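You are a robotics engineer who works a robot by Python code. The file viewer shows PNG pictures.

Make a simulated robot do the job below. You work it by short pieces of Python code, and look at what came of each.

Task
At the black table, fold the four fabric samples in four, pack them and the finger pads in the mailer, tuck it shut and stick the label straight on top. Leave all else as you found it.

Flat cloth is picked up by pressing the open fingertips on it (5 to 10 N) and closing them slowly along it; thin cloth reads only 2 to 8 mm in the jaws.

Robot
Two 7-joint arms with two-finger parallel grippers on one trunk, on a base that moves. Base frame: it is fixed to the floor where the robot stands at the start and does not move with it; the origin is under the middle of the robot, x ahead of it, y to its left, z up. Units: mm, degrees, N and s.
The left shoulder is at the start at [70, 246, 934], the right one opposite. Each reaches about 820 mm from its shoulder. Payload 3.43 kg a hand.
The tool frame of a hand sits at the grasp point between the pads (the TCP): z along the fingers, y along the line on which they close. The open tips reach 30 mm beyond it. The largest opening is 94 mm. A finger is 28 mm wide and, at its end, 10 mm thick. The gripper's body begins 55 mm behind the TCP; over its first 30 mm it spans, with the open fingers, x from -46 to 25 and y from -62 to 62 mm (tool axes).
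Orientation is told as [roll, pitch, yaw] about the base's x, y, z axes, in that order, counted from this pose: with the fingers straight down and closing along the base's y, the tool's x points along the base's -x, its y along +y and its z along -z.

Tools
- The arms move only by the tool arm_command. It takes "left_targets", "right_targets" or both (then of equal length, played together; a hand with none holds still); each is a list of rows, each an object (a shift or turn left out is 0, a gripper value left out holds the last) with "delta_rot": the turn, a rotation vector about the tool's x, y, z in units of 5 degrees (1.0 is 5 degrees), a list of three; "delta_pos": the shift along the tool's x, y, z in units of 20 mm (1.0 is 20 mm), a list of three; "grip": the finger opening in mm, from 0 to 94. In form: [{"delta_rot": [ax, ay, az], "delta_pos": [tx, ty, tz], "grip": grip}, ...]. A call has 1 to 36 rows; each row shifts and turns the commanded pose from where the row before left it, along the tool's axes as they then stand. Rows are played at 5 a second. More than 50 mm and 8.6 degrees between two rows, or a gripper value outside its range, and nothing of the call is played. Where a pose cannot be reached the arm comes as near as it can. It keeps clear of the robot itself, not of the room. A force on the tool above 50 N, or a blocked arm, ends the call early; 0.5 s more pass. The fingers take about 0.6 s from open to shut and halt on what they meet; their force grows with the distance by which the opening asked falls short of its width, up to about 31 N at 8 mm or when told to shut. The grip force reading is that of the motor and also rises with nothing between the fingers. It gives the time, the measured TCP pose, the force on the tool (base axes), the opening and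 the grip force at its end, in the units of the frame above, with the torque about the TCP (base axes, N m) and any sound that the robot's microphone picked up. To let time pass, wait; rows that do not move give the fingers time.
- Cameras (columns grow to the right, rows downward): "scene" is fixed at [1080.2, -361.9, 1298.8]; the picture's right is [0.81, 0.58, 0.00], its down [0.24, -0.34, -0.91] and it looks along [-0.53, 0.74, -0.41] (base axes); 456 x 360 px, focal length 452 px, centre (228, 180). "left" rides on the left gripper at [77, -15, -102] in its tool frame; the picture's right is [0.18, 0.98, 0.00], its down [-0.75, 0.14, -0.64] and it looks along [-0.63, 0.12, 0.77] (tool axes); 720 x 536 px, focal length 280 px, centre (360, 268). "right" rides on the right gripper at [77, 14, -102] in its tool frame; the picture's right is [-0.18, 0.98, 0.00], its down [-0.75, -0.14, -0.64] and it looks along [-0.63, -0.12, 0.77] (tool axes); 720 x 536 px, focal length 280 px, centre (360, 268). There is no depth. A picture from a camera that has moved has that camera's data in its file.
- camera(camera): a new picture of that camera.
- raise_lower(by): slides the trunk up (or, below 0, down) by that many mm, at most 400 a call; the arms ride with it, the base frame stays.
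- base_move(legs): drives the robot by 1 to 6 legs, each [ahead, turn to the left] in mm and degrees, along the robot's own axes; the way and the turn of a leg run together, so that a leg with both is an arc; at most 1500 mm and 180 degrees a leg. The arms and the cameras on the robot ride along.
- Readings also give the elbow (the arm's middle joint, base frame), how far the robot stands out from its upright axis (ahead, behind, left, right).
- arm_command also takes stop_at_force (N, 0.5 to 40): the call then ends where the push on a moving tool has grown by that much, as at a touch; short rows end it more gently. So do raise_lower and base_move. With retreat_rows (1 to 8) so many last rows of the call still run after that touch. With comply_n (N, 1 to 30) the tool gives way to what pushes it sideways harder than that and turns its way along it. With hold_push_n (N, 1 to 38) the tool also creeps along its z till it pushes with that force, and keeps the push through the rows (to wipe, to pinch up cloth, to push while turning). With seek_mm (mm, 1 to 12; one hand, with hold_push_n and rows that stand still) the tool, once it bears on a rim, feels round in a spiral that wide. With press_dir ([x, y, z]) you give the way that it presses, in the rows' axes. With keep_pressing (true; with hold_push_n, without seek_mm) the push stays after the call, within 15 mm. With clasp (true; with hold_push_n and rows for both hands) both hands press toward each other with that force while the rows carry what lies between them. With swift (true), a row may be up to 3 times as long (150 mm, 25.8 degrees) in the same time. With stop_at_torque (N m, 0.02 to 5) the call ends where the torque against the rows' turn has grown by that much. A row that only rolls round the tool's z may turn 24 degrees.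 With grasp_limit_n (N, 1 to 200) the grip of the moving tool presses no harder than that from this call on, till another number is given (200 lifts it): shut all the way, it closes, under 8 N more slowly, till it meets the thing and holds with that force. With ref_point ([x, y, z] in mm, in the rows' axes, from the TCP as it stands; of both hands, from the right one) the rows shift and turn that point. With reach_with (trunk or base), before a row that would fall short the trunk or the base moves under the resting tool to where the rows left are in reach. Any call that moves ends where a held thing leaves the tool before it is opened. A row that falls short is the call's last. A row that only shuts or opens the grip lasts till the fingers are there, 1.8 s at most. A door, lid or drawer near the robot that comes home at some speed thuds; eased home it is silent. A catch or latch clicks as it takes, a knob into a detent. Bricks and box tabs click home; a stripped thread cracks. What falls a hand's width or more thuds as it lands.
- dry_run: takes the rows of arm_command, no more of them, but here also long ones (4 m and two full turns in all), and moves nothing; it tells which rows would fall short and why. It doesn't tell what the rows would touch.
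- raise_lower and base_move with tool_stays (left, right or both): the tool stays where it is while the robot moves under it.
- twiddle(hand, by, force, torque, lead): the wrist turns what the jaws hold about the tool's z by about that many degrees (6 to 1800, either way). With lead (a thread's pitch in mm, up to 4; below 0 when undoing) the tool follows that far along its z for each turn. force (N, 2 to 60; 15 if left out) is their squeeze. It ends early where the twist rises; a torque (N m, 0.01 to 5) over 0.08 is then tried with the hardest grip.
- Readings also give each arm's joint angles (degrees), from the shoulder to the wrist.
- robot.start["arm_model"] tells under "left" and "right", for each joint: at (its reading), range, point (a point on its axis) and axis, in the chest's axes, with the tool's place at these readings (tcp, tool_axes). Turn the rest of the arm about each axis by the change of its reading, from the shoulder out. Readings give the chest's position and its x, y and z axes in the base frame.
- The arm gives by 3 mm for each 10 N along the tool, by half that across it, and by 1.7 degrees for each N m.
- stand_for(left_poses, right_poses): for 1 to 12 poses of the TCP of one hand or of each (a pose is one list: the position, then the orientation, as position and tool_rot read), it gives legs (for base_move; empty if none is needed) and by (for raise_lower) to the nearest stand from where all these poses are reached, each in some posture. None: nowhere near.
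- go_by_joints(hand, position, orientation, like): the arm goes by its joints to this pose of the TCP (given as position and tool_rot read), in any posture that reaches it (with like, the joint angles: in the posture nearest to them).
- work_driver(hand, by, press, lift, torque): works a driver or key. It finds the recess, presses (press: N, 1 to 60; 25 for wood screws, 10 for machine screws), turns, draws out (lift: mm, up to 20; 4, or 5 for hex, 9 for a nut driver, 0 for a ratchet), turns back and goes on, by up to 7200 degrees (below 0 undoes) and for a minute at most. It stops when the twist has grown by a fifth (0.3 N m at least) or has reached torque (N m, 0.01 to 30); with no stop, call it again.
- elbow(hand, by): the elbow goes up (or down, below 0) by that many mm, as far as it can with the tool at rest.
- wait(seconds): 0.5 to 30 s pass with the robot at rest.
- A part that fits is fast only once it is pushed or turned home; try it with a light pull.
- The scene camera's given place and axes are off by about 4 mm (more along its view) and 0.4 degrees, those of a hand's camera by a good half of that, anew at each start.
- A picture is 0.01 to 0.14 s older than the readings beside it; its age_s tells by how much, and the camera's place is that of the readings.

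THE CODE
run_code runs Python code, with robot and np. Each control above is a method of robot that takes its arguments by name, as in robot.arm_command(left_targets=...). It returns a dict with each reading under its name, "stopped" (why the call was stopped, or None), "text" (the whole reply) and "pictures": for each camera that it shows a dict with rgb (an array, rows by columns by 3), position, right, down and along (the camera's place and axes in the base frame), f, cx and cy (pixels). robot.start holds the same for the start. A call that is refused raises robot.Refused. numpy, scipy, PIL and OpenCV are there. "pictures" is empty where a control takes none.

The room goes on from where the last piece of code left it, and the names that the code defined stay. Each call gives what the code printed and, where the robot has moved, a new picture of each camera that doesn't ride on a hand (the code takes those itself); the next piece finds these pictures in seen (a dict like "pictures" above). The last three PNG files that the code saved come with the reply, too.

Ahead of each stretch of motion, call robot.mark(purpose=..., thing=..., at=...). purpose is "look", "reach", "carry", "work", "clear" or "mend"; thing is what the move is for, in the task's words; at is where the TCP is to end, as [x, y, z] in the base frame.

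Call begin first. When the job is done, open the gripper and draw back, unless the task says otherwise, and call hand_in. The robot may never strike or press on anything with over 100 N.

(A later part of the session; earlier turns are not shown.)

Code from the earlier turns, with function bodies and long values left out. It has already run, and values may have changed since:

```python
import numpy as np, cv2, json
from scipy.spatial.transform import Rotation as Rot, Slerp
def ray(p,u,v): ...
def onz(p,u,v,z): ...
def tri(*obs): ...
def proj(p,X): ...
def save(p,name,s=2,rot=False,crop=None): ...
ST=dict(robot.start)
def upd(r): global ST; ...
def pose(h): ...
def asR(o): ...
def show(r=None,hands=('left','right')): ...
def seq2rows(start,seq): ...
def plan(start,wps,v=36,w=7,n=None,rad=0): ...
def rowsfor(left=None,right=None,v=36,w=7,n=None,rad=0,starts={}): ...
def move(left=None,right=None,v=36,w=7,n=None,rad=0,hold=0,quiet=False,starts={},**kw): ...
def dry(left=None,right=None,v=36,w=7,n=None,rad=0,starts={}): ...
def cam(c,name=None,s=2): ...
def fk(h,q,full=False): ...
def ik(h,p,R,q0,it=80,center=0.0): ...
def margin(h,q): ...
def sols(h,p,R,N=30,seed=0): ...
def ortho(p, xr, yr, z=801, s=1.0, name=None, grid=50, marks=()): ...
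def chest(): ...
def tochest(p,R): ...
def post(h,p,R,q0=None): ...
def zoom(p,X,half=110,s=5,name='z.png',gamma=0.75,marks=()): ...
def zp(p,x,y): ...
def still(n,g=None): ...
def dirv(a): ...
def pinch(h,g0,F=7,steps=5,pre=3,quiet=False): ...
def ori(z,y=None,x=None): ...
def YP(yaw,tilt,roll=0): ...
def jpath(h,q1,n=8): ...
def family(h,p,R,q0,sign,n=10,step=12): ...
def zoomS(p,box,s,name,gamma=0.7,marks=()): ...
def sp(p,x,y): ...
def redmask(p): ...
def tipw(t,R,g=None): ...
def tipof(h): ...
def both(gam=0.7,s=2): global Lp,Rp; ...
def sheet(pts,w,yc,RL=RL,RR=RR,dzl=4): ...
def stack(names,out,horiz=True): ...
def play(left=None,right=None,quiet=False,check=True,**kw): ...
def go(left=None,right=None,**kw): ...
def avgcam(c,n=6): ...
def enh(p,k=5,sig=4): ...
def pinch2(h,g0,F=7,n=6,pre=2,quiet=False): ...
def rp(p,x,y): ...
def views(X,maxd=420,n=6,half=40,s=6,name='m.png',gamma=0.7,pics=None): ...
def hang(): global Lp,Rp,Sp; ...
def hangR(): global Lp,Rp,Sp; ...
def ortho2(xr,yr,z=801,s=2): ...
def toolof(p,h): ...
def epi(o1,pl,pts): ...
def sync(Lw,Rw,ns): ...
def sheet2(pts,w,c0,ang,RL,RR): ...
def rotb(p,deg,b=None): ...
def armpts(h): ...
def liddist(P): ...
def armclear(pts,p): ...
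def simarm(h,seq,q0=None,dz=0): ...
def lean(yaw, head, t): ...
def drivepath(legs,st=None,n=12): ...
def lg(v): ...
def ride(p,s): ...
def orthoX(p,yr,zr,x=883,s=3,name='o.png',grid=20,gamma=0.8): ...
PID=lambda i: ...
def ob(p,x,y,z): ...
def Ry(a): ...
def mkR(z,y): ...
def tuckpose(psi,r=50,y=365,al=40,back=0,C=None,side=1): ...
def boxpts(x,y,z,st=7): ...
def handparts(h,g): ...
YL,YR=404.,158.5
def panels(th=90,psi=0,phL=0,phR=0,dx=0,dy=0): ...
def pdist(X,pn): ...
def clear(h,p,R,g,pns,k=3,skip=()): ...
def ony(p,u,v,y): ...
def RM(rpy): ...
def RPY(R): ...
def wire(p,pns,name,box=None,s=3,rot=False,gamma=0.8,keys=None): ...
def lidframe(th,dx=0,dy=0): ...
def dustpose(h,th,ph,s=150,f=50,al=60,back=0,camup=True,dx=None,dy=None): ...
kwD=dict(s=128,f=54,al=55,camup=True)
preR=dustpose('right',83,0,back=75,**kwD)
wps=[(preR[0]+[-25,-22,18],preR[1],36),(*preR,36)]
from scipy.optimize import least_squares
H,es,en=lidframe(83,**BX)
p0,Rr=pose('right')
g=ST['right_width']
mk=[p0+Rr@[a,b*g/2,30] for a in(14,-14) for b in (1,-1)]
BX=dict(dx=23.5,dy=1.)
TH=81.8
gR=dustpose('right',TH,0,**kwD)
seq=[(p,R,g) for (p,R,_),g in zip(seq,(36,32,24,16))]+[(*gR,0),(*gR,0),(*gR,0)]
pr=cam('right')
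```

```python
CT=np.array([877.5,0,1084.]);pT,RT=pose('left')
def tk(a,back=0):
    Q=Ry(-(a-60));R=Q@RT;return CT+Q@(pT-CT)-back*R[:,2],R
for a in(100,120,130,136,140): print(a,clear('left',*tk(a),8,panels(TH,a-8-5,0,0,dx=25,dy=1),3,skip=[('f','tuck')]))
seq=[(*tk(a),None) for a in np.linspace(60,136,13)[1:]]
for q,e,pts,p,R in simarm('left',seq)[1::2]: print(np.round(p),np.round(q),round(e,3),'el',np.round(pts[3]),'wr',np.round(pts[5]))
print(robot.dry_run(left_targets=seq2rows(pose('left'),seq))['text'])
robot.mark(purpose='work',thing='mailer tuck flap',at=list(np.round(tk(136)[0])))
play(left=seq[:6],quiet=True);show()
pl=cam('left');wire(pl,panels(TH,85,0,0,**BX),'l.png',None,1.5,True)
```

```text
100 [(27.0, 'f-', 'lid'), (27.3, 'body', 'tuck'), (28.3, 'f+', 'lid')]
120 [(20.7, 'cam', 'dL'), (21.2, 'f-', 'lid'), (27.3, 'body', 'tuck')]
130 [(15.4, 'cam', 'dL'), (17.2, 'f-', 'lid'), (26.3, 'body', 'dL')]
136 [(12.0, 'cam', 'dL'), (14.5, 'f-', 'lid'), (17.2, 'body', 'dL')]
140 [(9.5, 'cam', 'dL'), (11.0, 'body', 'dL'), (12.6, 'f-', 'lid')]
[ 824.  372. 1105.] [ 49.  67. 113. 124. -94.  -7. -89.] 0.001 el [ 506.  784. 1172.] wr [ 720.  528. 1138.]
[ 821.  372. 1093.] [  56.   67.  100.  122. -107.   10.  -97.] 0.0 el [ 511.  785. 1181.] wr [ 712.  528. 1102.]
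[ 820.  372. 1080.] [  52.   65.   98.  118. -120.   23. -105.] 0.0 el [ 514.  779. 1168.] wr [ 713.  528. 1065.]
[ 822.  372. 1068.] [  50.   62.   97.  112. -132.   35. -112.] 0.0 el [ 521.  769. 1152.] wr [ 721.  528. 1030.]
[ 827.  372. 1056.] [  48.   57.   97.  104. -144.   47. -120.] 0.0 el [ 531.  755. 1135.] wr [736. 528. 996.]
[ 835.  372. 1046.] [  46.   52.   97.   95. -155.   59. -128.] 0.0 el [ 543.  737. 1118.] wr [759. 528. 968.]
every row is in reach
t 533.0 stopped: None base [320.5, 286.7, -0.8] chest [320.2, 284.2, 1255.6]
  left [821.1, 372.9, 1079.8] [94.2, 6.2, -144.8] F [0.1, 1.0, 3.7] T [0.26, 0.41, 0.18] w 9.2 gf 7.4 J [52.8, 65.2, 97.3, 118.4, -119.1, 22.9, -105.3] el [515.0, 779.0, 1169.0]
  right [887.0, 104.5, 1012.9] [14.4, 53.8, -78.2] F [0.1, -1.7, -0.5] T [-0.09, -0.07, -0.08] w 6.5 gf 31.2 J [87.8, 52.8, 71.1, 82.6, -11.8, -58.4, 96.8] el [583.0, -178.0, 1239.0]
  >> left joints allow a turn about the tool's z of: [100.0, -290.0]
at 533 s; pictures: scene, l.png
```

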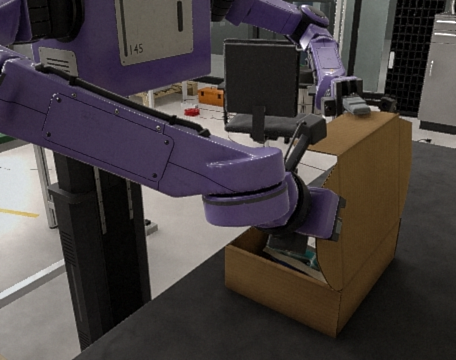

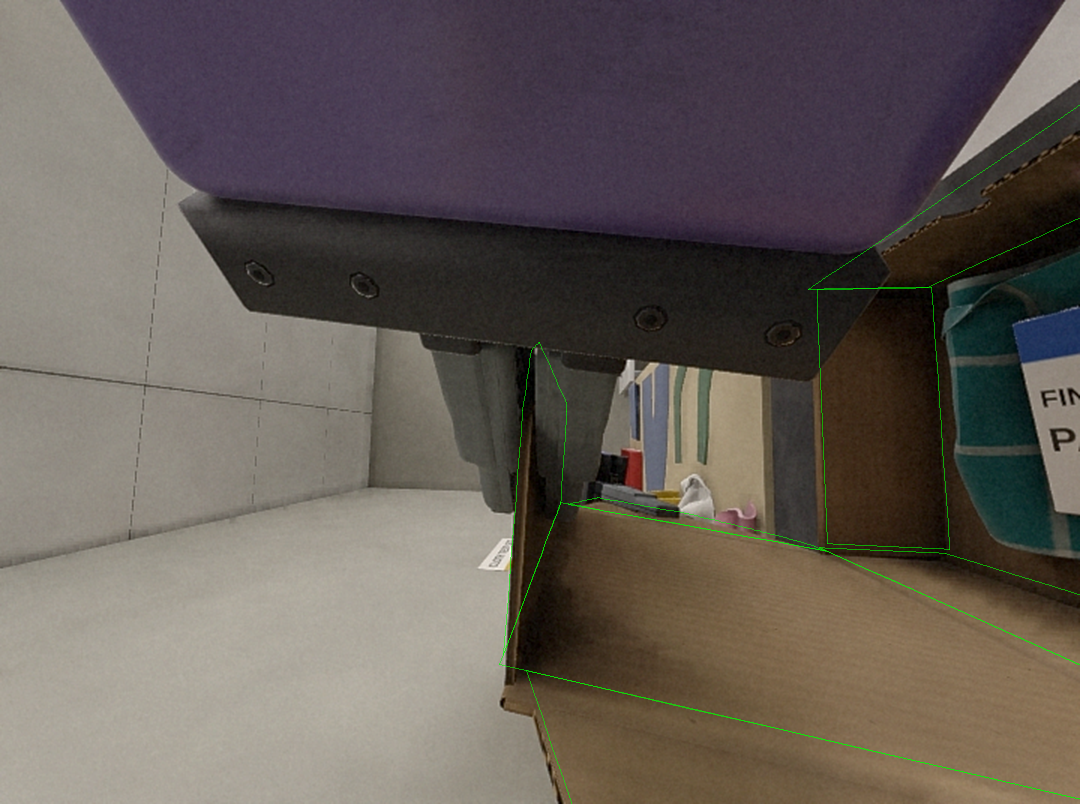

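```python
play(left=[(*tk(a),None) for a in np.linspace(98,139,8)[1:]],quiet=True);show()
pa=cam('left');wire(pa,panels(TH,126,0,0,**BX),'a.png',None,1.3,True)
seq=[(*tk(a),g) for a,g in((133,8),(127,14),(121,24),(116,34),(113,40))]
play(left=seq,quiet=True);show()
pl=cam('left');wire(pl,panels(TH,105,0,0,**BX),'l.png',None,1.5,True)
ps=avgcam('scene',4);wire(ps,panels(TH,105,0,0,**BX),'s.png',(190,40,456,350),3.5)
```

```text
t 534.9 stopped: None base [320.5, 286.7, -0.8] chest [320.5, 284.1, 1255.4]
  left [837.1, 372.5, 1041.5] [123.1, 37.8, -133.7] F [-1.6, 0.4, 2.6] T [0.22, 0.36, 0.22] w 9.2 gf 7.9 J [50.4, 50.2, 91.6, 92.2, -154.1, 64.2, -132.3] el [555.0, 732.0, 1124.0]
  right [887.2, 104.7, 1012.9] [14.5, 53.8, -78.2] F [1.1, -1.5, 0.4] T [-0.13, -0.11, -0.09] w 6.5 gf 30.9 J [87.9, 52.8, 71.1, 82.7, -11.9, -58.3, 96.8] el [583.0, -178.0, 1239.0]
  >> left joints allow a turn about the tool's z of: [40.0, -360.0]
t 536.7 stopped: None base [320.5, 286.7, -0.8] chest [319.9, 284.0, 1254.5]
  left [822.2, 371.5, 1066.1] [103.6, 18.5, -143.0] F [0.3, -1.8, 3.4] T [0.19, 0.16, 0.17] w 40.1 gf 1.0 J [59.0, 60.9, 85.5, 111.2, -128.5, 41.6, -119.2] el [536.0, 767.0, 1167.0]
  right [886.5, 104.9, 1013.0] [14.4, 53.8, -78.3] F [-0.3, -0.8, 0.3] T [-0.01, -0.1, -0.12] w 6.5 gf 31.1 J [88.0, 52.8, 71.1, 82.8, -12.0, -58.3, 97.0] el [583.0, -178.0, 1238.0]
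  >> left joints allow a turn about the tool's z of: [80.0, -310.0]
at 537 s; pictures: scene, a.png, l.png, s.png
```

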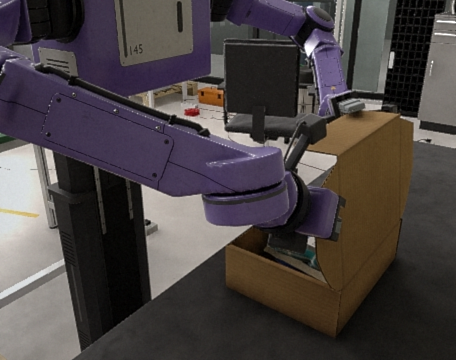

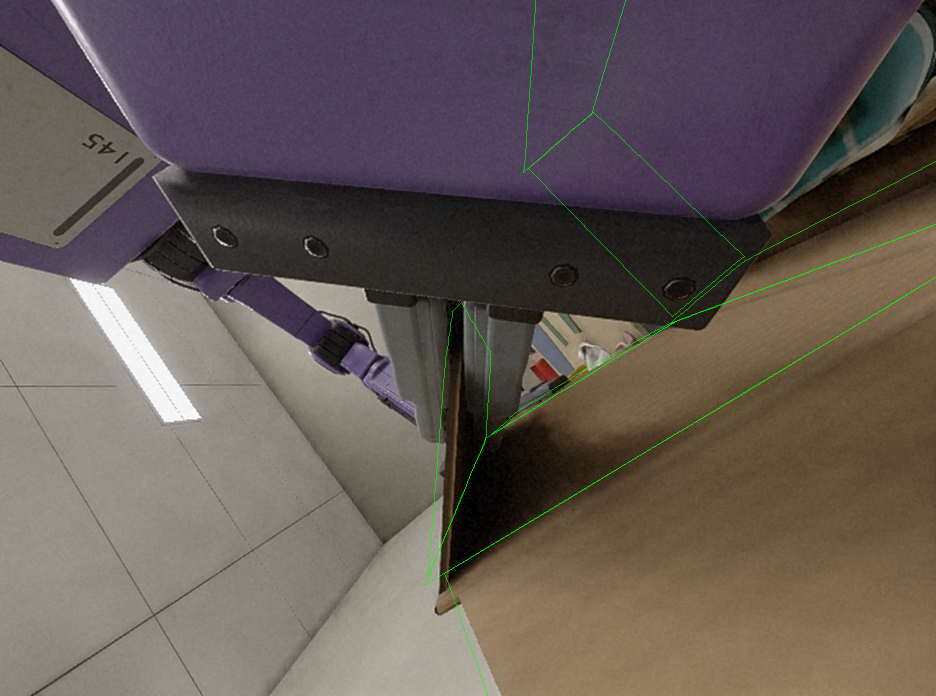

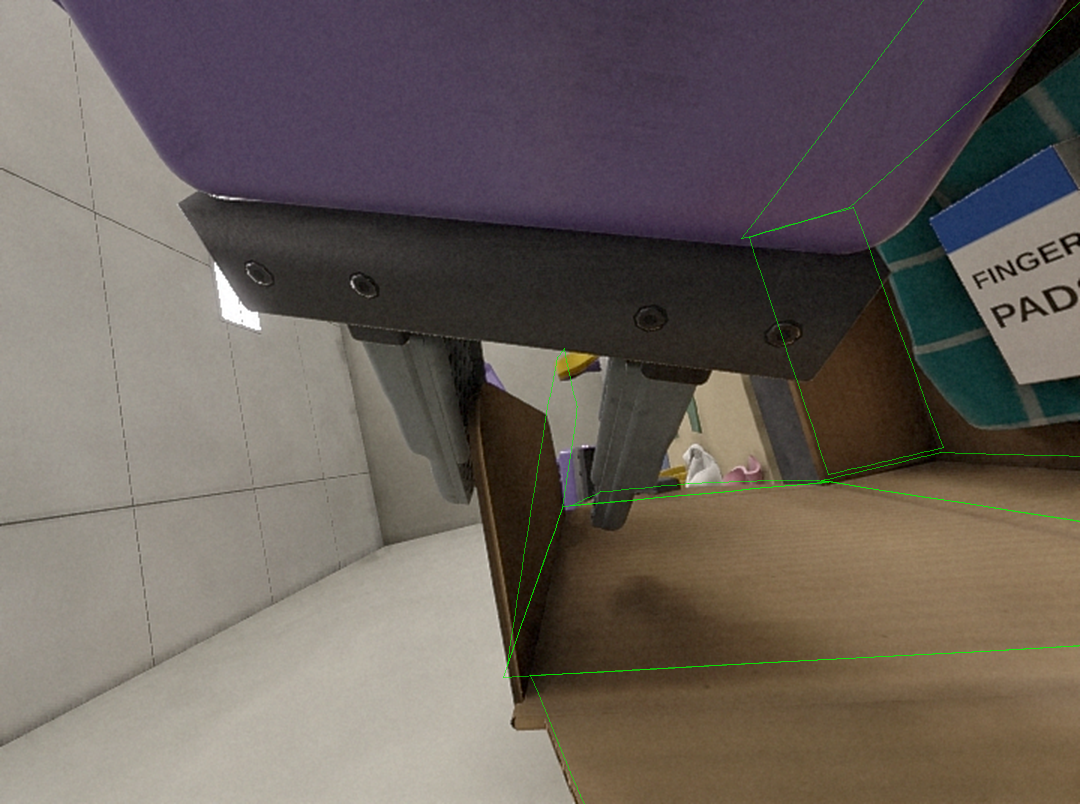

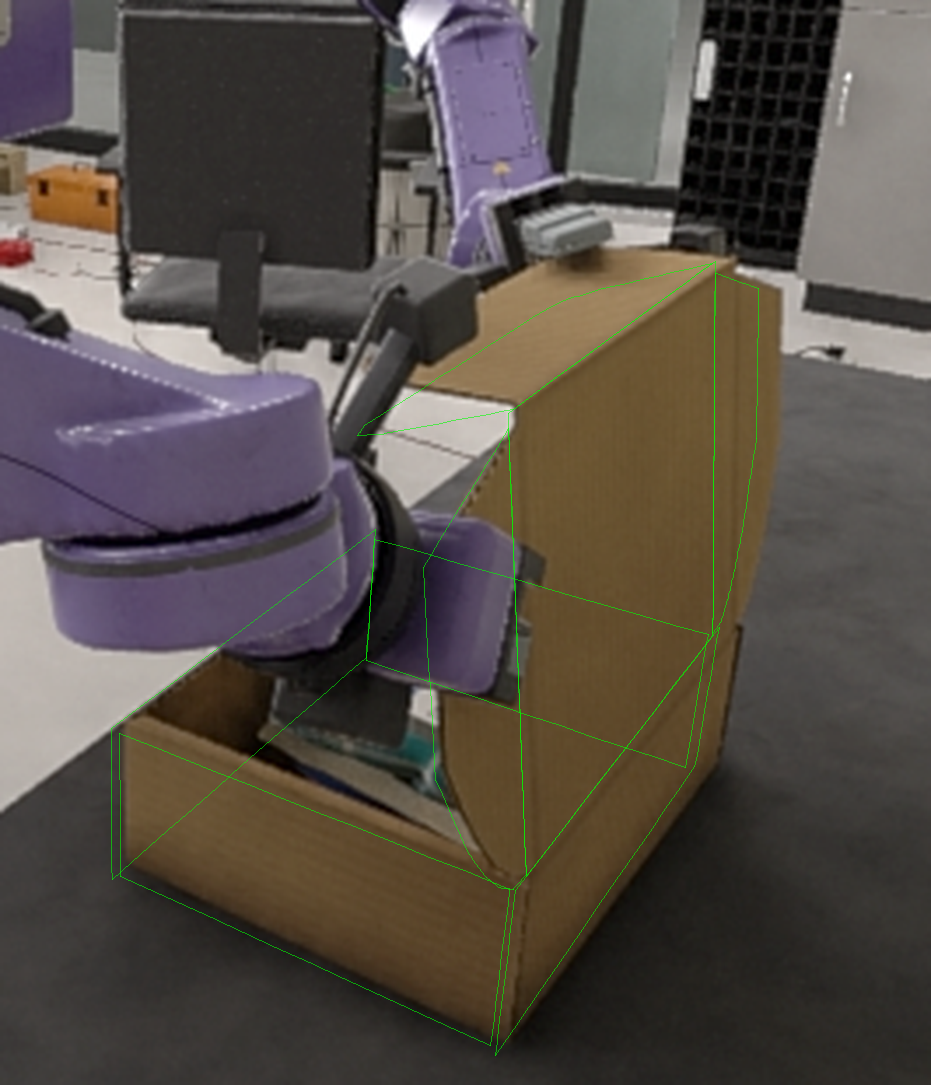

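```python
preL=dustpose('left',82,0,back=75,dx=35,**kwD);print(preL[0],RPY(preL[1]))
pw,Rw=tk(104,back=85)
print(pw,np.degrees(Rot.from_matrix(Rw.T@preL[1]).as_rotvec()))
mid=Slerp([0,1],Rot.from_matrix([Rw,preL[1]]))
wps=[(*tk(108,back=30),46),(pw,Rw,46),((835,530,1065),mid(0.5).as_matrix(),40),(preL[0]+[-12,14,8],mid(0.95).as_matrix(),36),(*preL,36)]
seq=plan(pose('left'),wps,v=36,w=8,rad=20);print(len(seq))
for (p,R,g),(q,e,pts,_,_) in list(zip(seq,simarm('left',seq)))[::-2][::-1]:
    print(np.round(p),np.round(q),round(e,3),np.round(pts[3]),clear('left',p,R,g,panels(82,75,0,0,dx=35,dy=1),2))
print(robot.dry_run(left_targets=seq2rows(pose('left'),seq))['text'])
seqL=seq
gL=dustpose('left',82,0,dx=35,**kwD)
seq2=[(*gL,4)]+[(*dustpose('left',82,ph,dx=30,**kwD),4) for ph in np.linspace(0,92,13)[1:]]+[(*dustpose('left',th,92,dx=30,**kwD),4) for th in np.linspace(82,48,7)[1:]]
for q,e,pts,p,R in simarm('left',seq+seq2)[len(seq)::2]: print(np.round(p),np.round(q),round(e,3),'el',np.round(pts[3]),'wr',np.round(pts[5]))
```

```text
[ 892.2  520.4 1055.4] [-13.8  54.2  78.8]
[ 773.7  442.2 1062.4] [  0.3 -56.2  88.9]
16
[ 783.  429. 1063.] [  61.   75.   81.  120. -134.   42. -108.] 0.0 [ 482.  801. 1201.] [(19.9, 'f+', 'tuck'), (45.1, 'f-', 'tuck')]
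[ 788.  462. 1063.] [  66.   78.   79.  115. -154.   46.  -97.] 0.0 [ 471.  807. 1214.] [(44.7, 'f+', 'tuck'), (57.6, 'f-', 'tuck')]
[ 806.  488. 1064.] [  94.   75.   52.  107. -164.   56. -101.] 0.005 [ 495.  802. 1244.] [(47.2, 'f-', 'dL'), (60.9, 'f+', 'tuck')]
[ 824.  514. 1065.] [ 116.   63.   25.   98. -164.   69. -115.] 0.001 [ 534.  780. 1294.] [(31.9, 'f-', 'dL'), (72.4, 'f+', 'dL')]
[ 841.  531. 1065.] [ 122.   51.   15.   91. -164.   78. -129.] 0.001 [ 567.  750. 1330.] [(31.0, 'f-', 'dL'), (62.5, 'f+', 'dL')]
[ 856.  532. 1064.] [ 124.   43.   10.   86. -164.   80. -140.] 0.001 [ 589.  720. 1352.] [(26.3, 'f-', 'dL'), (52.0, 'f+', 'dL')]
[ 870.  533. 1064.] [ 126.   35.    6.   83. -164.   79. -150.] 0.001 [ 603.  693. 1370.] [(24.0, 'f-', 'dL'), (41.3, 'f+', 'dL')]
[ 892.  520. 1055.] [ 125.   30.    6.   81. -164.   73. -156.] 0.0 [ 617.  668. 1376.] [(18.5, 'f+', 'dL'), (18.5, 'f-', 'dL')]
every row is in reach
[ 898.  459. 1013.] [ 118.   25.   12.   80. -157.   64. -155.] 0.0 el [ 641.  644. 1352.] wr [ 883.  615. 1121.]
[ 879.  457. 1011.] [ 123.   33.   14.   97. -140.   43. -155.] 0.0 el [ 614.  681. 1366.] wr [ 823.  607. 1113.]
[ 866.  451. 1009.] [ 121.   48.   24.  109. -118.   18. -166.] 0.0 el [ 580.  736. 1336.] wr [ 772.  585. 1106.]
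[ 855.  443. 1007.] [  65.   69.   90.  119. -142.  -20. -139.] 0.0 el [ 513.  788. 1199.] wr [ 729.  551. 1100.]
[ 846.  431. 1006.] [  48.   65.  105.  125. -161.  -43. -107.] 0.001 el [ 511.  778. 1161.] wr [ 696.  506. 1095.]
[ 841.  417. 1005.] [  42.   56.  109.  127. -164.  -68.  -88.] 0.0 el [ 526.  752. 1123.] wr [ 676.  453. 1092.]
[ 840.  403. 1005.] [  38.   43.  112.  124. -163.  -93.  -74.] 0.0 el [ 542.  708. 1080.] wr [ 671.  398. 1091.]
[818. 403. 989.] [  73.   43.   66.  123. -164. -104.  -36.] 0.001 el [ 611.  704. 1176.] wr [ 635.  398. 1040.]
[799. 403. 969.] [  78.   33.   49.  118. -164. -122.  -12.] 0.001 el [ 639.  666. 1183.] wr [610. 398. 983.]
[785. 403. 945.] [  72.   27.   45.  109. -164. -138.    3.] 0.001 el [ 641.  639. 1151.] wr [597. 398. 922.]
at 537 s; pictures: scene
```

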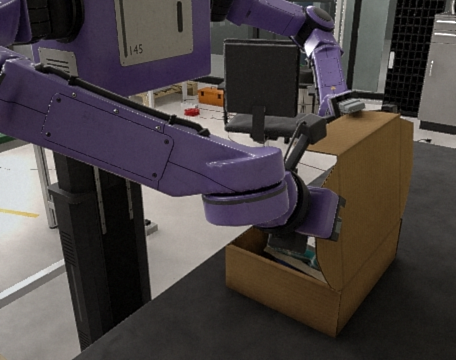

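```python
def Rz(a): return Rot.from_euler('z',a,degrees=True).as_matrix()
def pathL(sgn,t0,mid,N=22):
    seq=[(*tk(110,back=20),46),(*tk(105,back=48),46),(*tk(98,back=76),46)]
    Re=tk(8)[1];ro=np.degrees(Rot.from_matrix(Re.T@preL[1]).as_rotvec())
    ang=180*sgn;Rend=Re@Rz(ang);corr=Rot.from_matrix(Rend.T@preL[1]).as_rotvec()
    A=seq[-1][0];B=preL[0]
    for t in np.linspace(0,1,N+1)[1:]:
        a=98+(8-98)*min(1,t/0.8);u=np.clip((t-t0)/(1-t0),0,1)
        R=tk(a)[1]@Rz(ang*u)@Rot.from_rotvec(corr*t).as_matrix()
        p=(1-t)**3*A+3*t*(1-t)**2*np.array(mid[0])+3*t*t*(1-t)*np.array(mid[1])+t**3*B
        seq.append((p,R,40 if t<0.7 else 36))
    return seq
def maxstep(h,seq):
    r=seq2rows(pose(h),seq);return max(np.linalg.norm(x['delta_pos'])*20 for x in r),max(np.linalg.norm(x['delta_rot'])*5 for x in r)
for mid in ([(790,470,1095),(860,560,1120)],[(800,470,1110),(860,560,1150)]):
  for sgn in (-1,):
    seq=pathL(sgn,0.0,mid,24);S=simarm('left',seq);print(sgn,mid,maxstep('left',seq))
    for (p,R,g),(q,e,pts,_,_) in list(zip(seq,S))[::-3][::-1]:
        print(np.round(p),np.round(q),round(e,3),np.round(pts[3]),clear('left',p,R,g,panels(82,75,0,0,dx=35,dy=1),1))
```

```text
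-1 [(790, 470, 1095), (860, 560, 1120)] (np.float64(29.94446156457487), np.float64(11.64446825473467))
[ 777.  435. 1074.] [  64.   79.   80.  125. -131.   35.  -99.] 0.0 [ 466.  808. 1214.] [(27.3, 'f+', 'tuck')]
[ 784.  450. 1082.] [  74.   84.   76.  127. -139.   23.  -48.] 0.0 [ 451.  814. 1231.] [(33.2, 'f+', 'tuck')]
[ 796.  469. 1089.] [ 111.   84.   45.  125. -164.   19.   20.] 0.002 [ 448.  815. 1253.] [(42.4, 'f-', 'tuck')]
[ 811.  488. 1094.] [ 146.   71.   10.  121. -162.   26.   57.] 0.0 [ 474.  801. 1320.] [(46.5, 'f+', 'dL')]
[ 827.  506. 1097.] [ 148.   52.    3.  113. -153.   41.   85.] 0.0 [ 513.  757. 1391.] [(38.1, 'f+', 'dL')]
[ 845.  520. 1095.] [ 144.   35.   -2.  104. -150.   58.  114.] 0.0 [ 557.  696. 1427.] [(40.1, 'f+', 'dL')]
[ 862.  529. 1088.] [ 136.   23.   -7.   93. -151.   76.  144.] 0.0 [ 598.  643. 1426.] [(34.6, 'f-', 'dL')]
[ 879.  530. 1076.] [ 129.   16.  -11.   85. -149.   86.  167.] 0.0 [ 625.  612. 1408.] [(24.7, 'f-', 'dL')]
[ 892.  520. 1055.] [ 116.   -7.  -34.   81. -130.  112.  172.] 0.001 [ 663.  507. 1359.] [(18.5, 'f+', 'dL')]
-1 [(800, 470, 1110), (860, 560, 1150)] (np.float64(29.94446156457487), np.float64(11.64446825473467))
[ 777.  435. 1074.] [  64.   79.   80.  125. -131.   35.  -99.] 0.0 [ 466.  808. 1214.] [(27.3, 'f+', 'tuck')]
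[ 787.  450. 1087.] [  75.   84.   76.  127. -139.   23.  -46.] 0.001 [ 451.  814. 1232.] [(34.2, 'f+', 'tuck')]
[ 800.  469. 1100.] [ 120.   83.   38.  125. -164.   19.   22.] 0.001 [ 450.  815. 1260.] [(39.8, 'f-', 'tuck')]
[ 815.  488. 1109.] [ 149.   69.    9.  121. -161.   27.   59.] 0.0 [ 474.  798. 1331.] [(48.8, 'f+', 'dL')]
[ 831.  506. 1114.] [ 151.   50.    2.  113. -153.   42.   87.] 0.0 [ 511.  751. 1402.] [(46.8, 'f+', 'dL')]
[ 848.  520. 1112.] [ 146.   34.   -3.  104. -150.   60.  116.] 0.0 [ 552.  691. 1437.] [(45.8, 'f+', 'dL')]
[ 864.  529. 1103.] [ 138.   22.   -8.   93. -151.   77.  145.] 0.0 [ 593.  639. 1434.] [(45.6, 'f+', 'dL')]
[ 879.  530. 1085.] [ 131.   15.  -11.   85. -149.   87.  168.] 0.0 [ 622.  609. 1413.] [(30.8, 'f-', 'dL')]
[ 892.  520. 1055.] [ 116.   -7.  -34.   81. -130.  112.  172.] 0.001 [ 663.  507. 1359.] [(18.5, 'f+', 'dL')]
at 537 s; pictures: none, as the robot has not moved
```

```python
def jsol(h,p,R,like):
    c,A=chest();q,e=ik(h,A.T@(p-c),A.T@R,np.array(like,float),100,0.0);return q,e
def jfk(h,q):
    c,A=chest();P_,Q,pts,_=fk(h,q,True);return A@P_+c,A@Q,[A@x+c for x in pts]
seqW=[(*tk(110,back=22),46),(*tk(105,back=52),42),(*tk(100,back=82),36)]
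qa=simarm('left',seqW)[-1][0];qb,e=jsol('left',*preL,[93.1,58.6,70.5,80.6,-6.9,-70.8,101.3]);print(qa,qb,e)
for t in np.linspace(0,1,13):
    p,R,pts=jfk('left',qa+(qb-qa)*t);print(round(t,2),np.round(p),np.round(pts[3]),clear('left',p,R,36,panels(82,75,0,0,dx=35,dy=1),2))
```

```text
[  63.2   79.6   79.8  123.8 -133.7   37.7 -100.8] [ 93.1  59.4  70.7  80.6  -7.4 -69.8 100.4] 0.00032480739799631525
0.0 [ 774.  440. 1070.] [ 464.  809. 1214.] [(32.0, 'f+', 'tuck'), (45.5, 'f-', 'tuck')]
0.08 [ 809.  457. 1046.] [ 473.  806. 1213.] [(31.2, 'f+', 'tuck'), (46.4, 'f+', 'dL')]
0.17 [ 837.  475. 1024.] [ 482.  803. 1213.] [(14.2, 'f+', 'dL'), (41.3, 'f-', 'dL')]
0.25 [ 859.  493. 1003.] [ 491.  800. 1214.] [(-0.2, 'f+', 'dL'), (29.9, 'f-', 'dL')]
0.33 [875. 509. 986.] [ 500.  797. 1216.] [(16.6, 'f+', 'dL'), (17.3, 'f-', 'dL')]
0.42 [885. 521. 973.] [ 509.  793. 1218.] [(7.6, 'f-', 'dL'), (37.9, 'f+', 'dL')]
0.5 [891. 531. 966.] [ 518.  790. 1221.] [(8.8, 'f-', 'dL'), (38.6, 'body', 'dL')]
0.58 [894. 536. 964.] [ 527.  786. 1225.] [(17.4, 'f-', 'dL'), (42.9, 'body', 'dL')]
0.67 [895. 537. 969.] [ 535.  782. 1229.] [(14.0, 'f-', 'dL'), (45.8, 'body', 'dL')]
0.75 [894. 535. 981.] [ 543.  777. 1235.] [(12.9, 'f-', 'dL'), (45.4, 'body', 'dL')]
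0.83 [ 893.  531. 1000.] [ 551.  773. 1240.] [(15.3, 'f-', 'dL'), (35.9, 'f+', 'dL')]
0.92 [ 893.  526. 1025.] [ 559.  768. 1247.] [(15.3, 'f-', 'dL'), (27.5, 'f+', 'dL')]
1.0 [ 892.  521. 1055.] [ 566.  763. 1254.] [(18.6, 'f+', 'dL'), (18.6, 'f-', 'dL')]
at 537 s; pictures: none, as the robot has not moved
```

```python
def jpath(h,qa,qb,ctrl,N,ease=(1,1,1)):
    A=jfk(h,qa)[0];B=jfk(h,qb)[0];out=[];c,Ax=chest()
    for t in np.linspace(0,1,N+1)[1:]:
        p=(1-t)**3*A+3*t*(1-t)**2*np.array(ctrl[0])+3*t*t*(1-t)*np.array(ctrl[1])+t**3*B
        q=qa+(qb-qa)*t
        for k in range(3): q[4+k]=qa[4+k]+(qb-qa)[4+k]*t**ease[k]
        for it in range(30):
            P_,Q,pts,axs=fk(h,q,True);e=Ax.T@(p-c)-P_;J=np.cross(axs,P_-pts).T[:,:4]
            q[:4]+=np.degrees(np.linalg.pinv(J)@e)*0.7
        pp,R,_=jfk(h,q);out.append((pp,R,36))
    return out
for ease in((1,1,1),(1.3,0.8,1),(1.5,1,1)):
    seq=seqW+jpath('left',qa,qb,[(800,500,1085),(870,560,1080)],18,ease);S=simarm('left',seq);print(ease,maxstep('left',seq))
    for (p,R,g),(q,e,pts,_,_) in list(zip(seq,S))[::-3][::-1]:
        print(np.round(p),np.round(q),round(e,3),np.round(pts[3]),clear('left',p,R,g,panels(82,75,0,0,dx=35,dy=1),1))
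```

```text
(1, 1, 1) (np.float64(30.946682984570955), np.float64(14.653609327027915))
[ 774.  440. 1070.] [  63.   80.   80.  124. -134.   38. -101.] 0.0 [ 464.  809. 1214.] [(32.0, 'f+', 'tuck')]
[ 790.  469. 1076.] [  68.   86.   81.  129. -113.   20.  -67.] 0.0 [ 437.  816. 1232.] [(47.5, 'f+', 'tuck')]
[ 811.  496. 1078.] [ 73.  88.  84. 129. -90.   2. -35.] 0.0 [ 429.  818. 1241.] [(45.4, 'f+', 'dL')]
[ 835.  518. 1078.] [ 77.  86.  87. 123. -71. -16.   0.] 0.0 [ 441.  816. 1242.] [(41.8, 'f+', 'dL')]
[ 858.  531. 1073.] [ 81.  80.  87. 112. -51. -35.  35.] 0.0 [ 471.  810. 1241.] [(32.0, 'f-', 'dL')]
[ 878.  532. 1066.] [ 84.  71.  85.  97. -32. -54.  70.] 0.0 [ 513.  794. 1241.] [(20.9, 'f-', 'dL')]
[ 892.  521. 1055.] [ 86.  60.  80.  81. -12. -72. 104.] 0.0 [ 562.  765. 1239.] [(18.5, 'f+', 'dL')]
(1.3, 0.8, 1) (np.float64(30.946682984570955), np.float64(16.552286206449946))
[ 774.  440. 1070.] [  63.   80.   80.  124. -134.   38. -101.] 0.0 [ 464.  809. 1214.] [(32.0, 'f+', 'tuck')]
[ 790.  469. 1076.] [  71.   87.   81.  130. -121.   12.  -68.] 0.001 [ 435.  817. 1236.] [(43.9, 'f+', 'tuck')]
[ 811.  496. 1078.] [  75.   88.   85.  129. -102.   -7.  -35.] 0.001 [ 430.  818. 1242.] [(45.7, 'f+', 'dL')]
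[ 835.  518. 1078.] [ 78.  85.  88. 124. -83. -25.   0.] 0.0 [ 446.  815. 1243.] [(40.8, 'f+', 'dL')]
[ 858.  531. 1073.] [ 82.  79.  89. 112. -61. -42.  35.] 0.0 [ 477.  808. 1242.] [(29.9, 'f-', 'dL')]
[ 878.  532. 1066.] [ 84.  70.  87.  97. -38. -58.  70.] 0.0 [ 519.  791. 1241.] [(18.8, 'f-', 'dL')]
[ 892.  521. 1055.] [ 85.  60.  83.  81. -14. -72. 105.] 0.0 [ 561.  765. 1235.] [(18.5, 'f+', 'dL')]
(1.5, 1, 1) (np.float64(30.946682984570955), np.float64(17.156816789936816))
[ 774.  440. 1070.] [  63.   80.   80.  124. -134.   38. -101.] 0.0 [ 464.  809. 1214.] [(32.0, 'f+', 'tuck')]
[ 790.  469. 1076.] [  70.   86.   80.  128. -125.   20.  -67.] 0.0 [ 438.  816. 1233.] [(45.4, 'f+', 'tuck')]
[ 811.  496. 1078.] [  74.   88.   82.  129. -107.    2.  -36.] 0.001 [ 429.  818. 1241.] [(46.6, 'f+', 'dL')]
[ 835.  518. 1078.] [ 77.  86.  86. 125. -89. -16.  -0.] 0.0 [ 440.  816. 1243.] [(42.3, 'f+', 'dL')]
[ 858.  531. 1073.] [ 81.  81.  88. 115. -66. -35.  34.] 0.0 [ 470.  810. 1242.] [(30.7, 'f-', 'dL')]
[ 878.  532. 1066.] [ 84.  71.  87.  99. -41. -54.  70.] 0.0 [ 514.  794. 1241.] [(18.8, 'f-', 'dL')]
[ 892.  521. 1055.] [ 85.  60.  83.  81. -14. -72. 105.] 0.0 [ 561.  765. 1235.] [(18.5, 'f+', 'dL')]
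at 537 s; pictures: none, as the robot has not moved
```

```python
seq=seqW+jpath('left',qa,qb,[(800,500,1085),(870,565,1080)],32);print(maxstep('left',seq))
if maxstep('left',seq)[1]>8.5: seq=seqW+jpath('left',qa,qb,[(800,500,1085),(870,565,1080)],33);print(maxstep('left',seq))
print(np.round(simarm('left',seq)[-1][0]))
robot.mark(purpose='reach',thing='mailer dust flap (left)',at=list(np.round(gL[0])))
play(left=seq,quiet=True);show()
pl=cam('left');wire(pl,panels(82,75,0,0,dx=35,dy=1),'l.png',None,2,True)
ps=avgcam('scene',4);wire(ps,panels(TH,75,0,0,dx=28,dy=1),'s.png',(190,40,456,350),3.5)
pr=cam('right');wire(pr,panels(TH,75,0,0,**BX),'r.png',None,1.5,True)
```

```text
(np.float64(30.946682984570955), np.float64(8.244918732251904))
[ 86.  60.  80.  81. -12. -72. 104.]
t 544.2 stopped: None base [320.5, 286.7, -0.8] chest [320.1, 284.4, 1254.5]
  left [893.1, 520.5, 1056.5] [-13.9, 54.3, 78.6] F [0.8, -0.9, 2.5] T [0.36, 0.04, 0.0] w 36.0 gf 0.2 J [94.9, 59.0, 68.3, 80.5, -6.0, -69.5, 99.5] el [567.0, 762.0, 1258.0]
  right [886.6, 105.4, 1013.0] [14.2, 53.9, -78.4] F [0.0, 0.7, 0.7] T [0.02, 0.02, -0.06] w 6.5 gf 30.6 J [88.0, 52.8, 71.1, 82.7, -11.8, -58.4, 97.1] el [583.0, -178.0, 1238.0]
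  >> left joints allow a turn about the tool's z of: [300.0, -100.0]
at 544 s; pictures: scene, l.png, s.png, r.png
```

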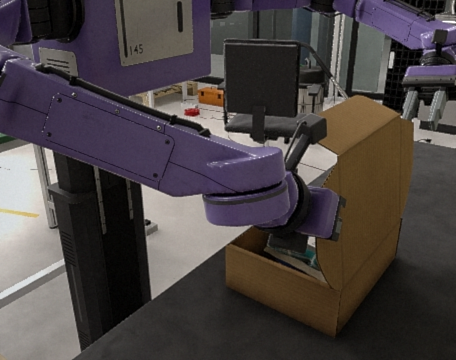

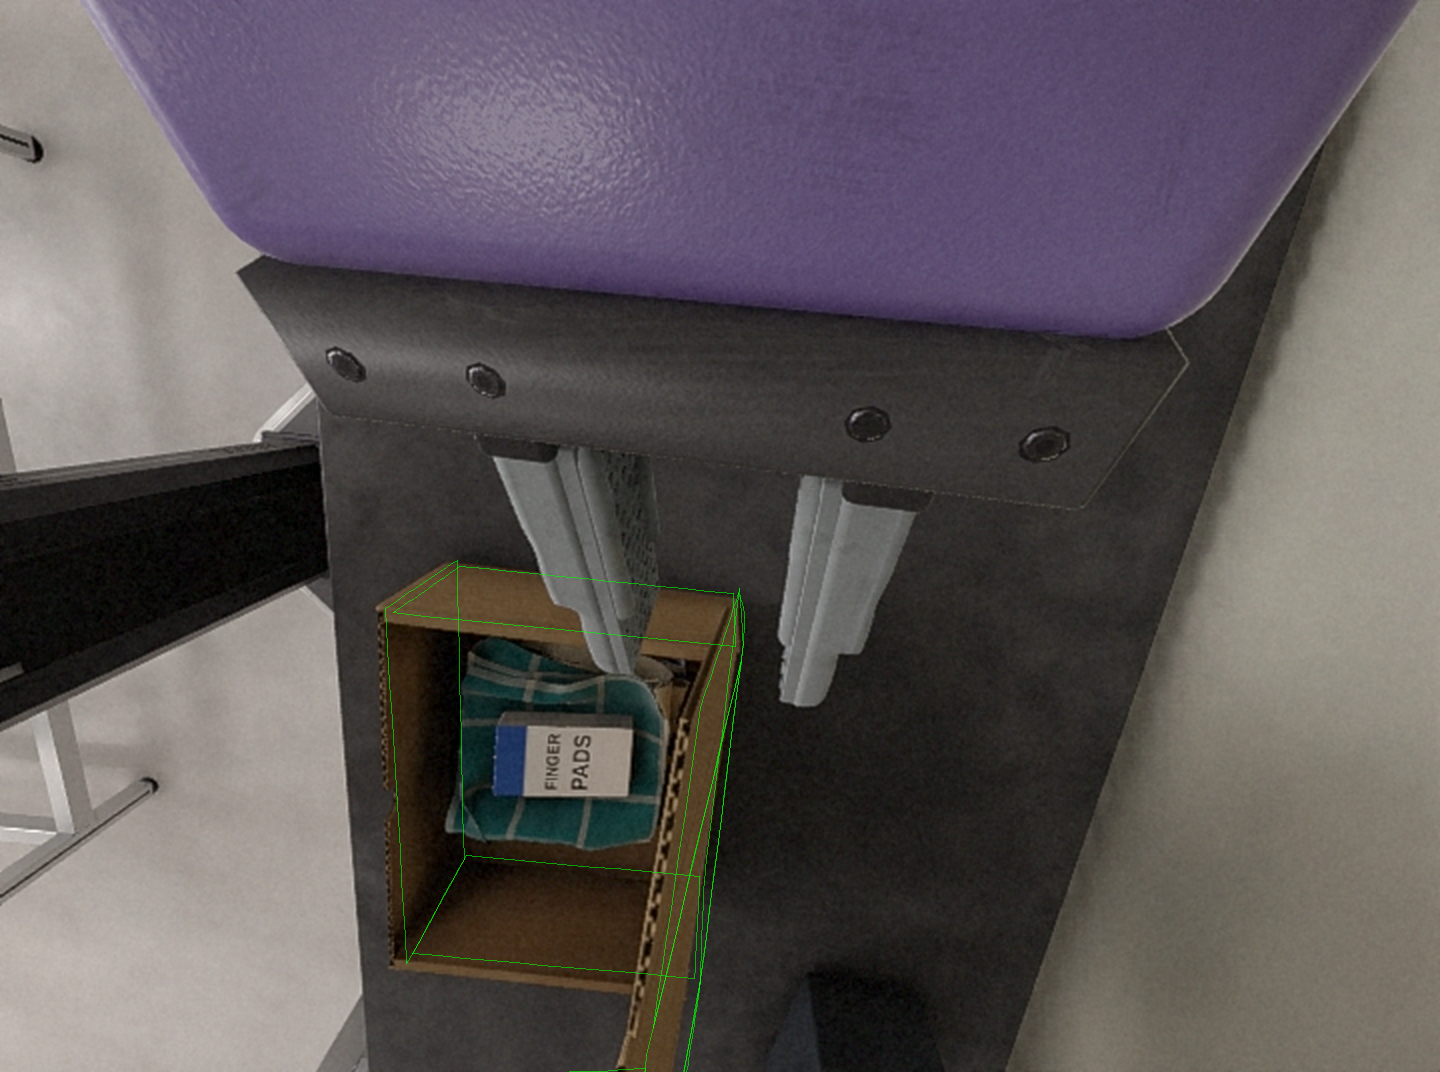

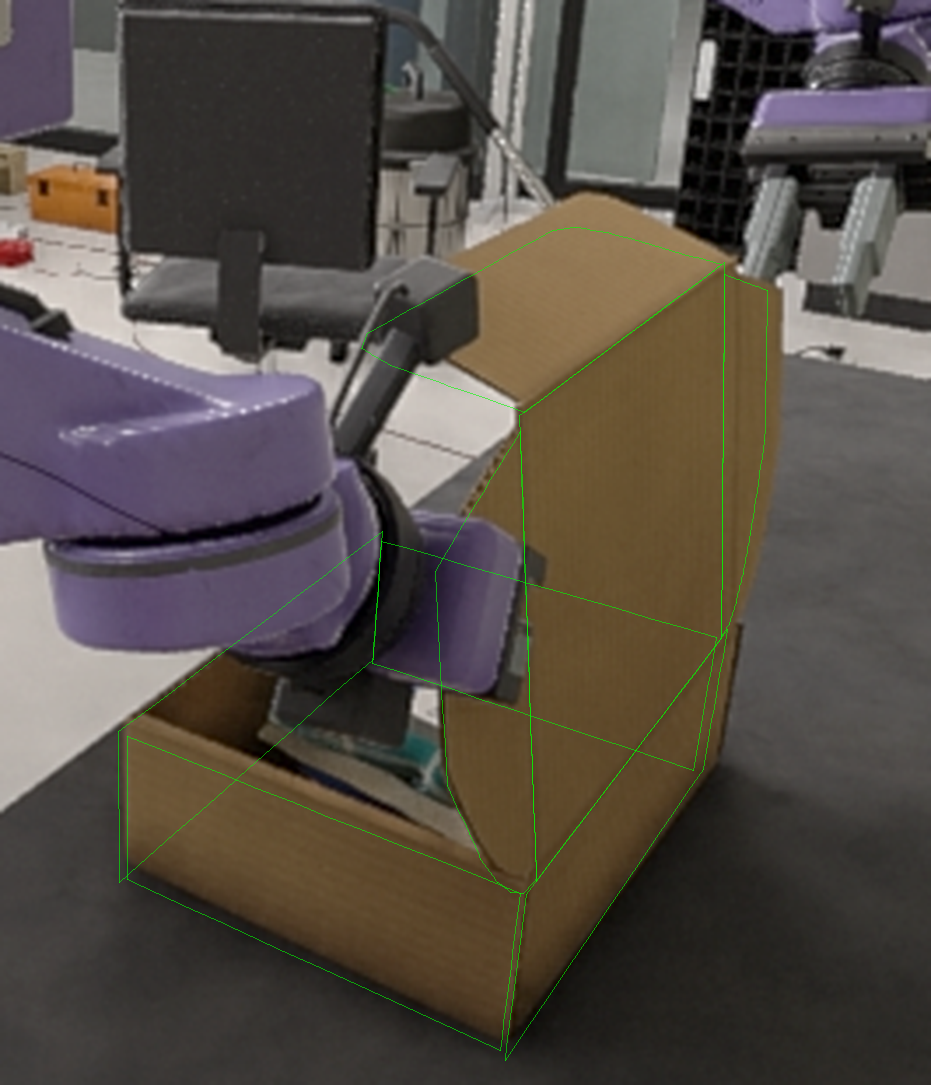

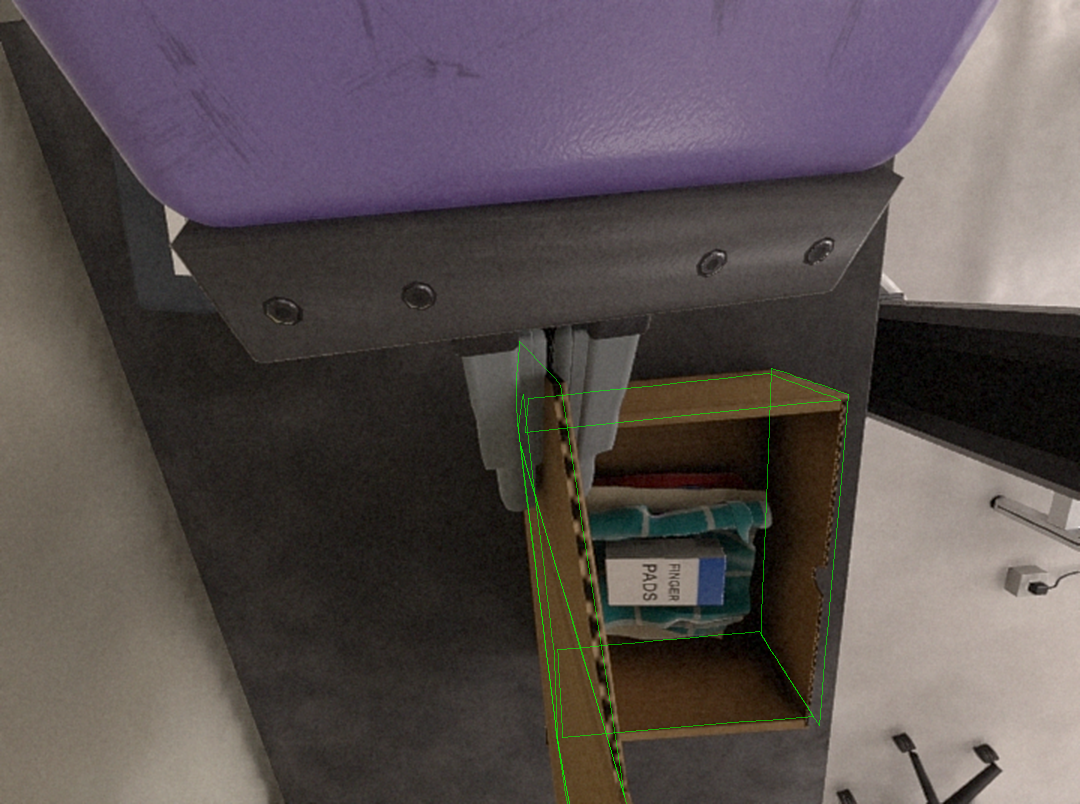

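```python
PIV=np.array([881.,281.25,0]);HX=881.
def bT(B):
    Q=Rz(B[2]);return Q,PIV+[B[0],B[1],0]-Q@PIV
def pan(B,th=90,psi=0,phL=0,phR=0):
    Q,t=bT(B);o={}
    for k,(a,u,v,poly,w) in panels(th,psi,phL,phR).items(): o[k]=(a,u,v,poly,w) if k=='table' else (Q@a+t,Q@u,Q@v,poly,w)
    return o
def bp(B,X): Q,t=bT(B);return Q@np.array(X,float)+t
def ppt(pn,a,b): return pn[0]+a*pn[1]+b*pn[2]
def dpose(h,B,th,ph,**kw):
    p,R=dustpose(h,th,ph,dx=0,dy=0,**kw);Q,t=bT(B);return Q@p+t,Q@R
def r15(p,x,y): return (p,720-x/1.5,536-y/1.5)
obs=[(rp(pl,377,608),lambda v,P:bp(v,(675.5,415,886))),(rp(pl,390,967),lambda v,P:bp(v,(675.5,148,886))),
     (rp(pl,686,716),lambda v,P:ppt(P['dL'],168,74)),(rp(pl,733,600),lambda v,P:ppt(P['dL'],85,74)),(rp(pl,630,1035),lambda v,P:ppt(P['dL'],194,0)),
     (r15(pr,846,392),lambda v,P:bp(v,(675.5,148,886))),(r15(pr,808,725),lambda v,P:bp(v,(675.5,415,886))),(r15(pr,557,385),lambda v,P:ppt(P['dR'],168,74))]
def res(v):
    P=pan(v[:3],v[3],60,v[4],v[5]);o=[]
    for (p,u,w),f in obs:
        X=f(v,P);o+=list((proj(p,X)-[u,w])*((X-p['position'])@p['along'])/280)
    return np.array(o+[v[4]*0.2,v[5]*0.2])
s=least_squares(res,[28,1,-2,82,0,0]);print(s.x,s.fun)
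vB=s.x;wire(pl,pan(vB[:3],vB[3],60,vB[4],vB[5]),'l.png',None,2,True)
wire(ps,pan(vB[:3],vB[3],60,vB[4],vB[5]),'s.png',(190,40,456,350),3.5)
print(dpose('right',vB[:3],vB[3],vB[5],**kwD)[0],pose('right')[0])
```

```text
[29.2 -2.8 -1.  81.4 -0.8  0.3] [ 0.3 -0.1 -2.2  2.8 -0.3 -0.3  0.5 -0.6  0.1  0.3  0.3 -1.6 -2.  -0.5  0.4  3.2 -0.2  0.1]
[ 887.8  102.1 1012.5] [ 886.6  105.4 1013. ]
at 544 s; pictures: l.png, s.png
```

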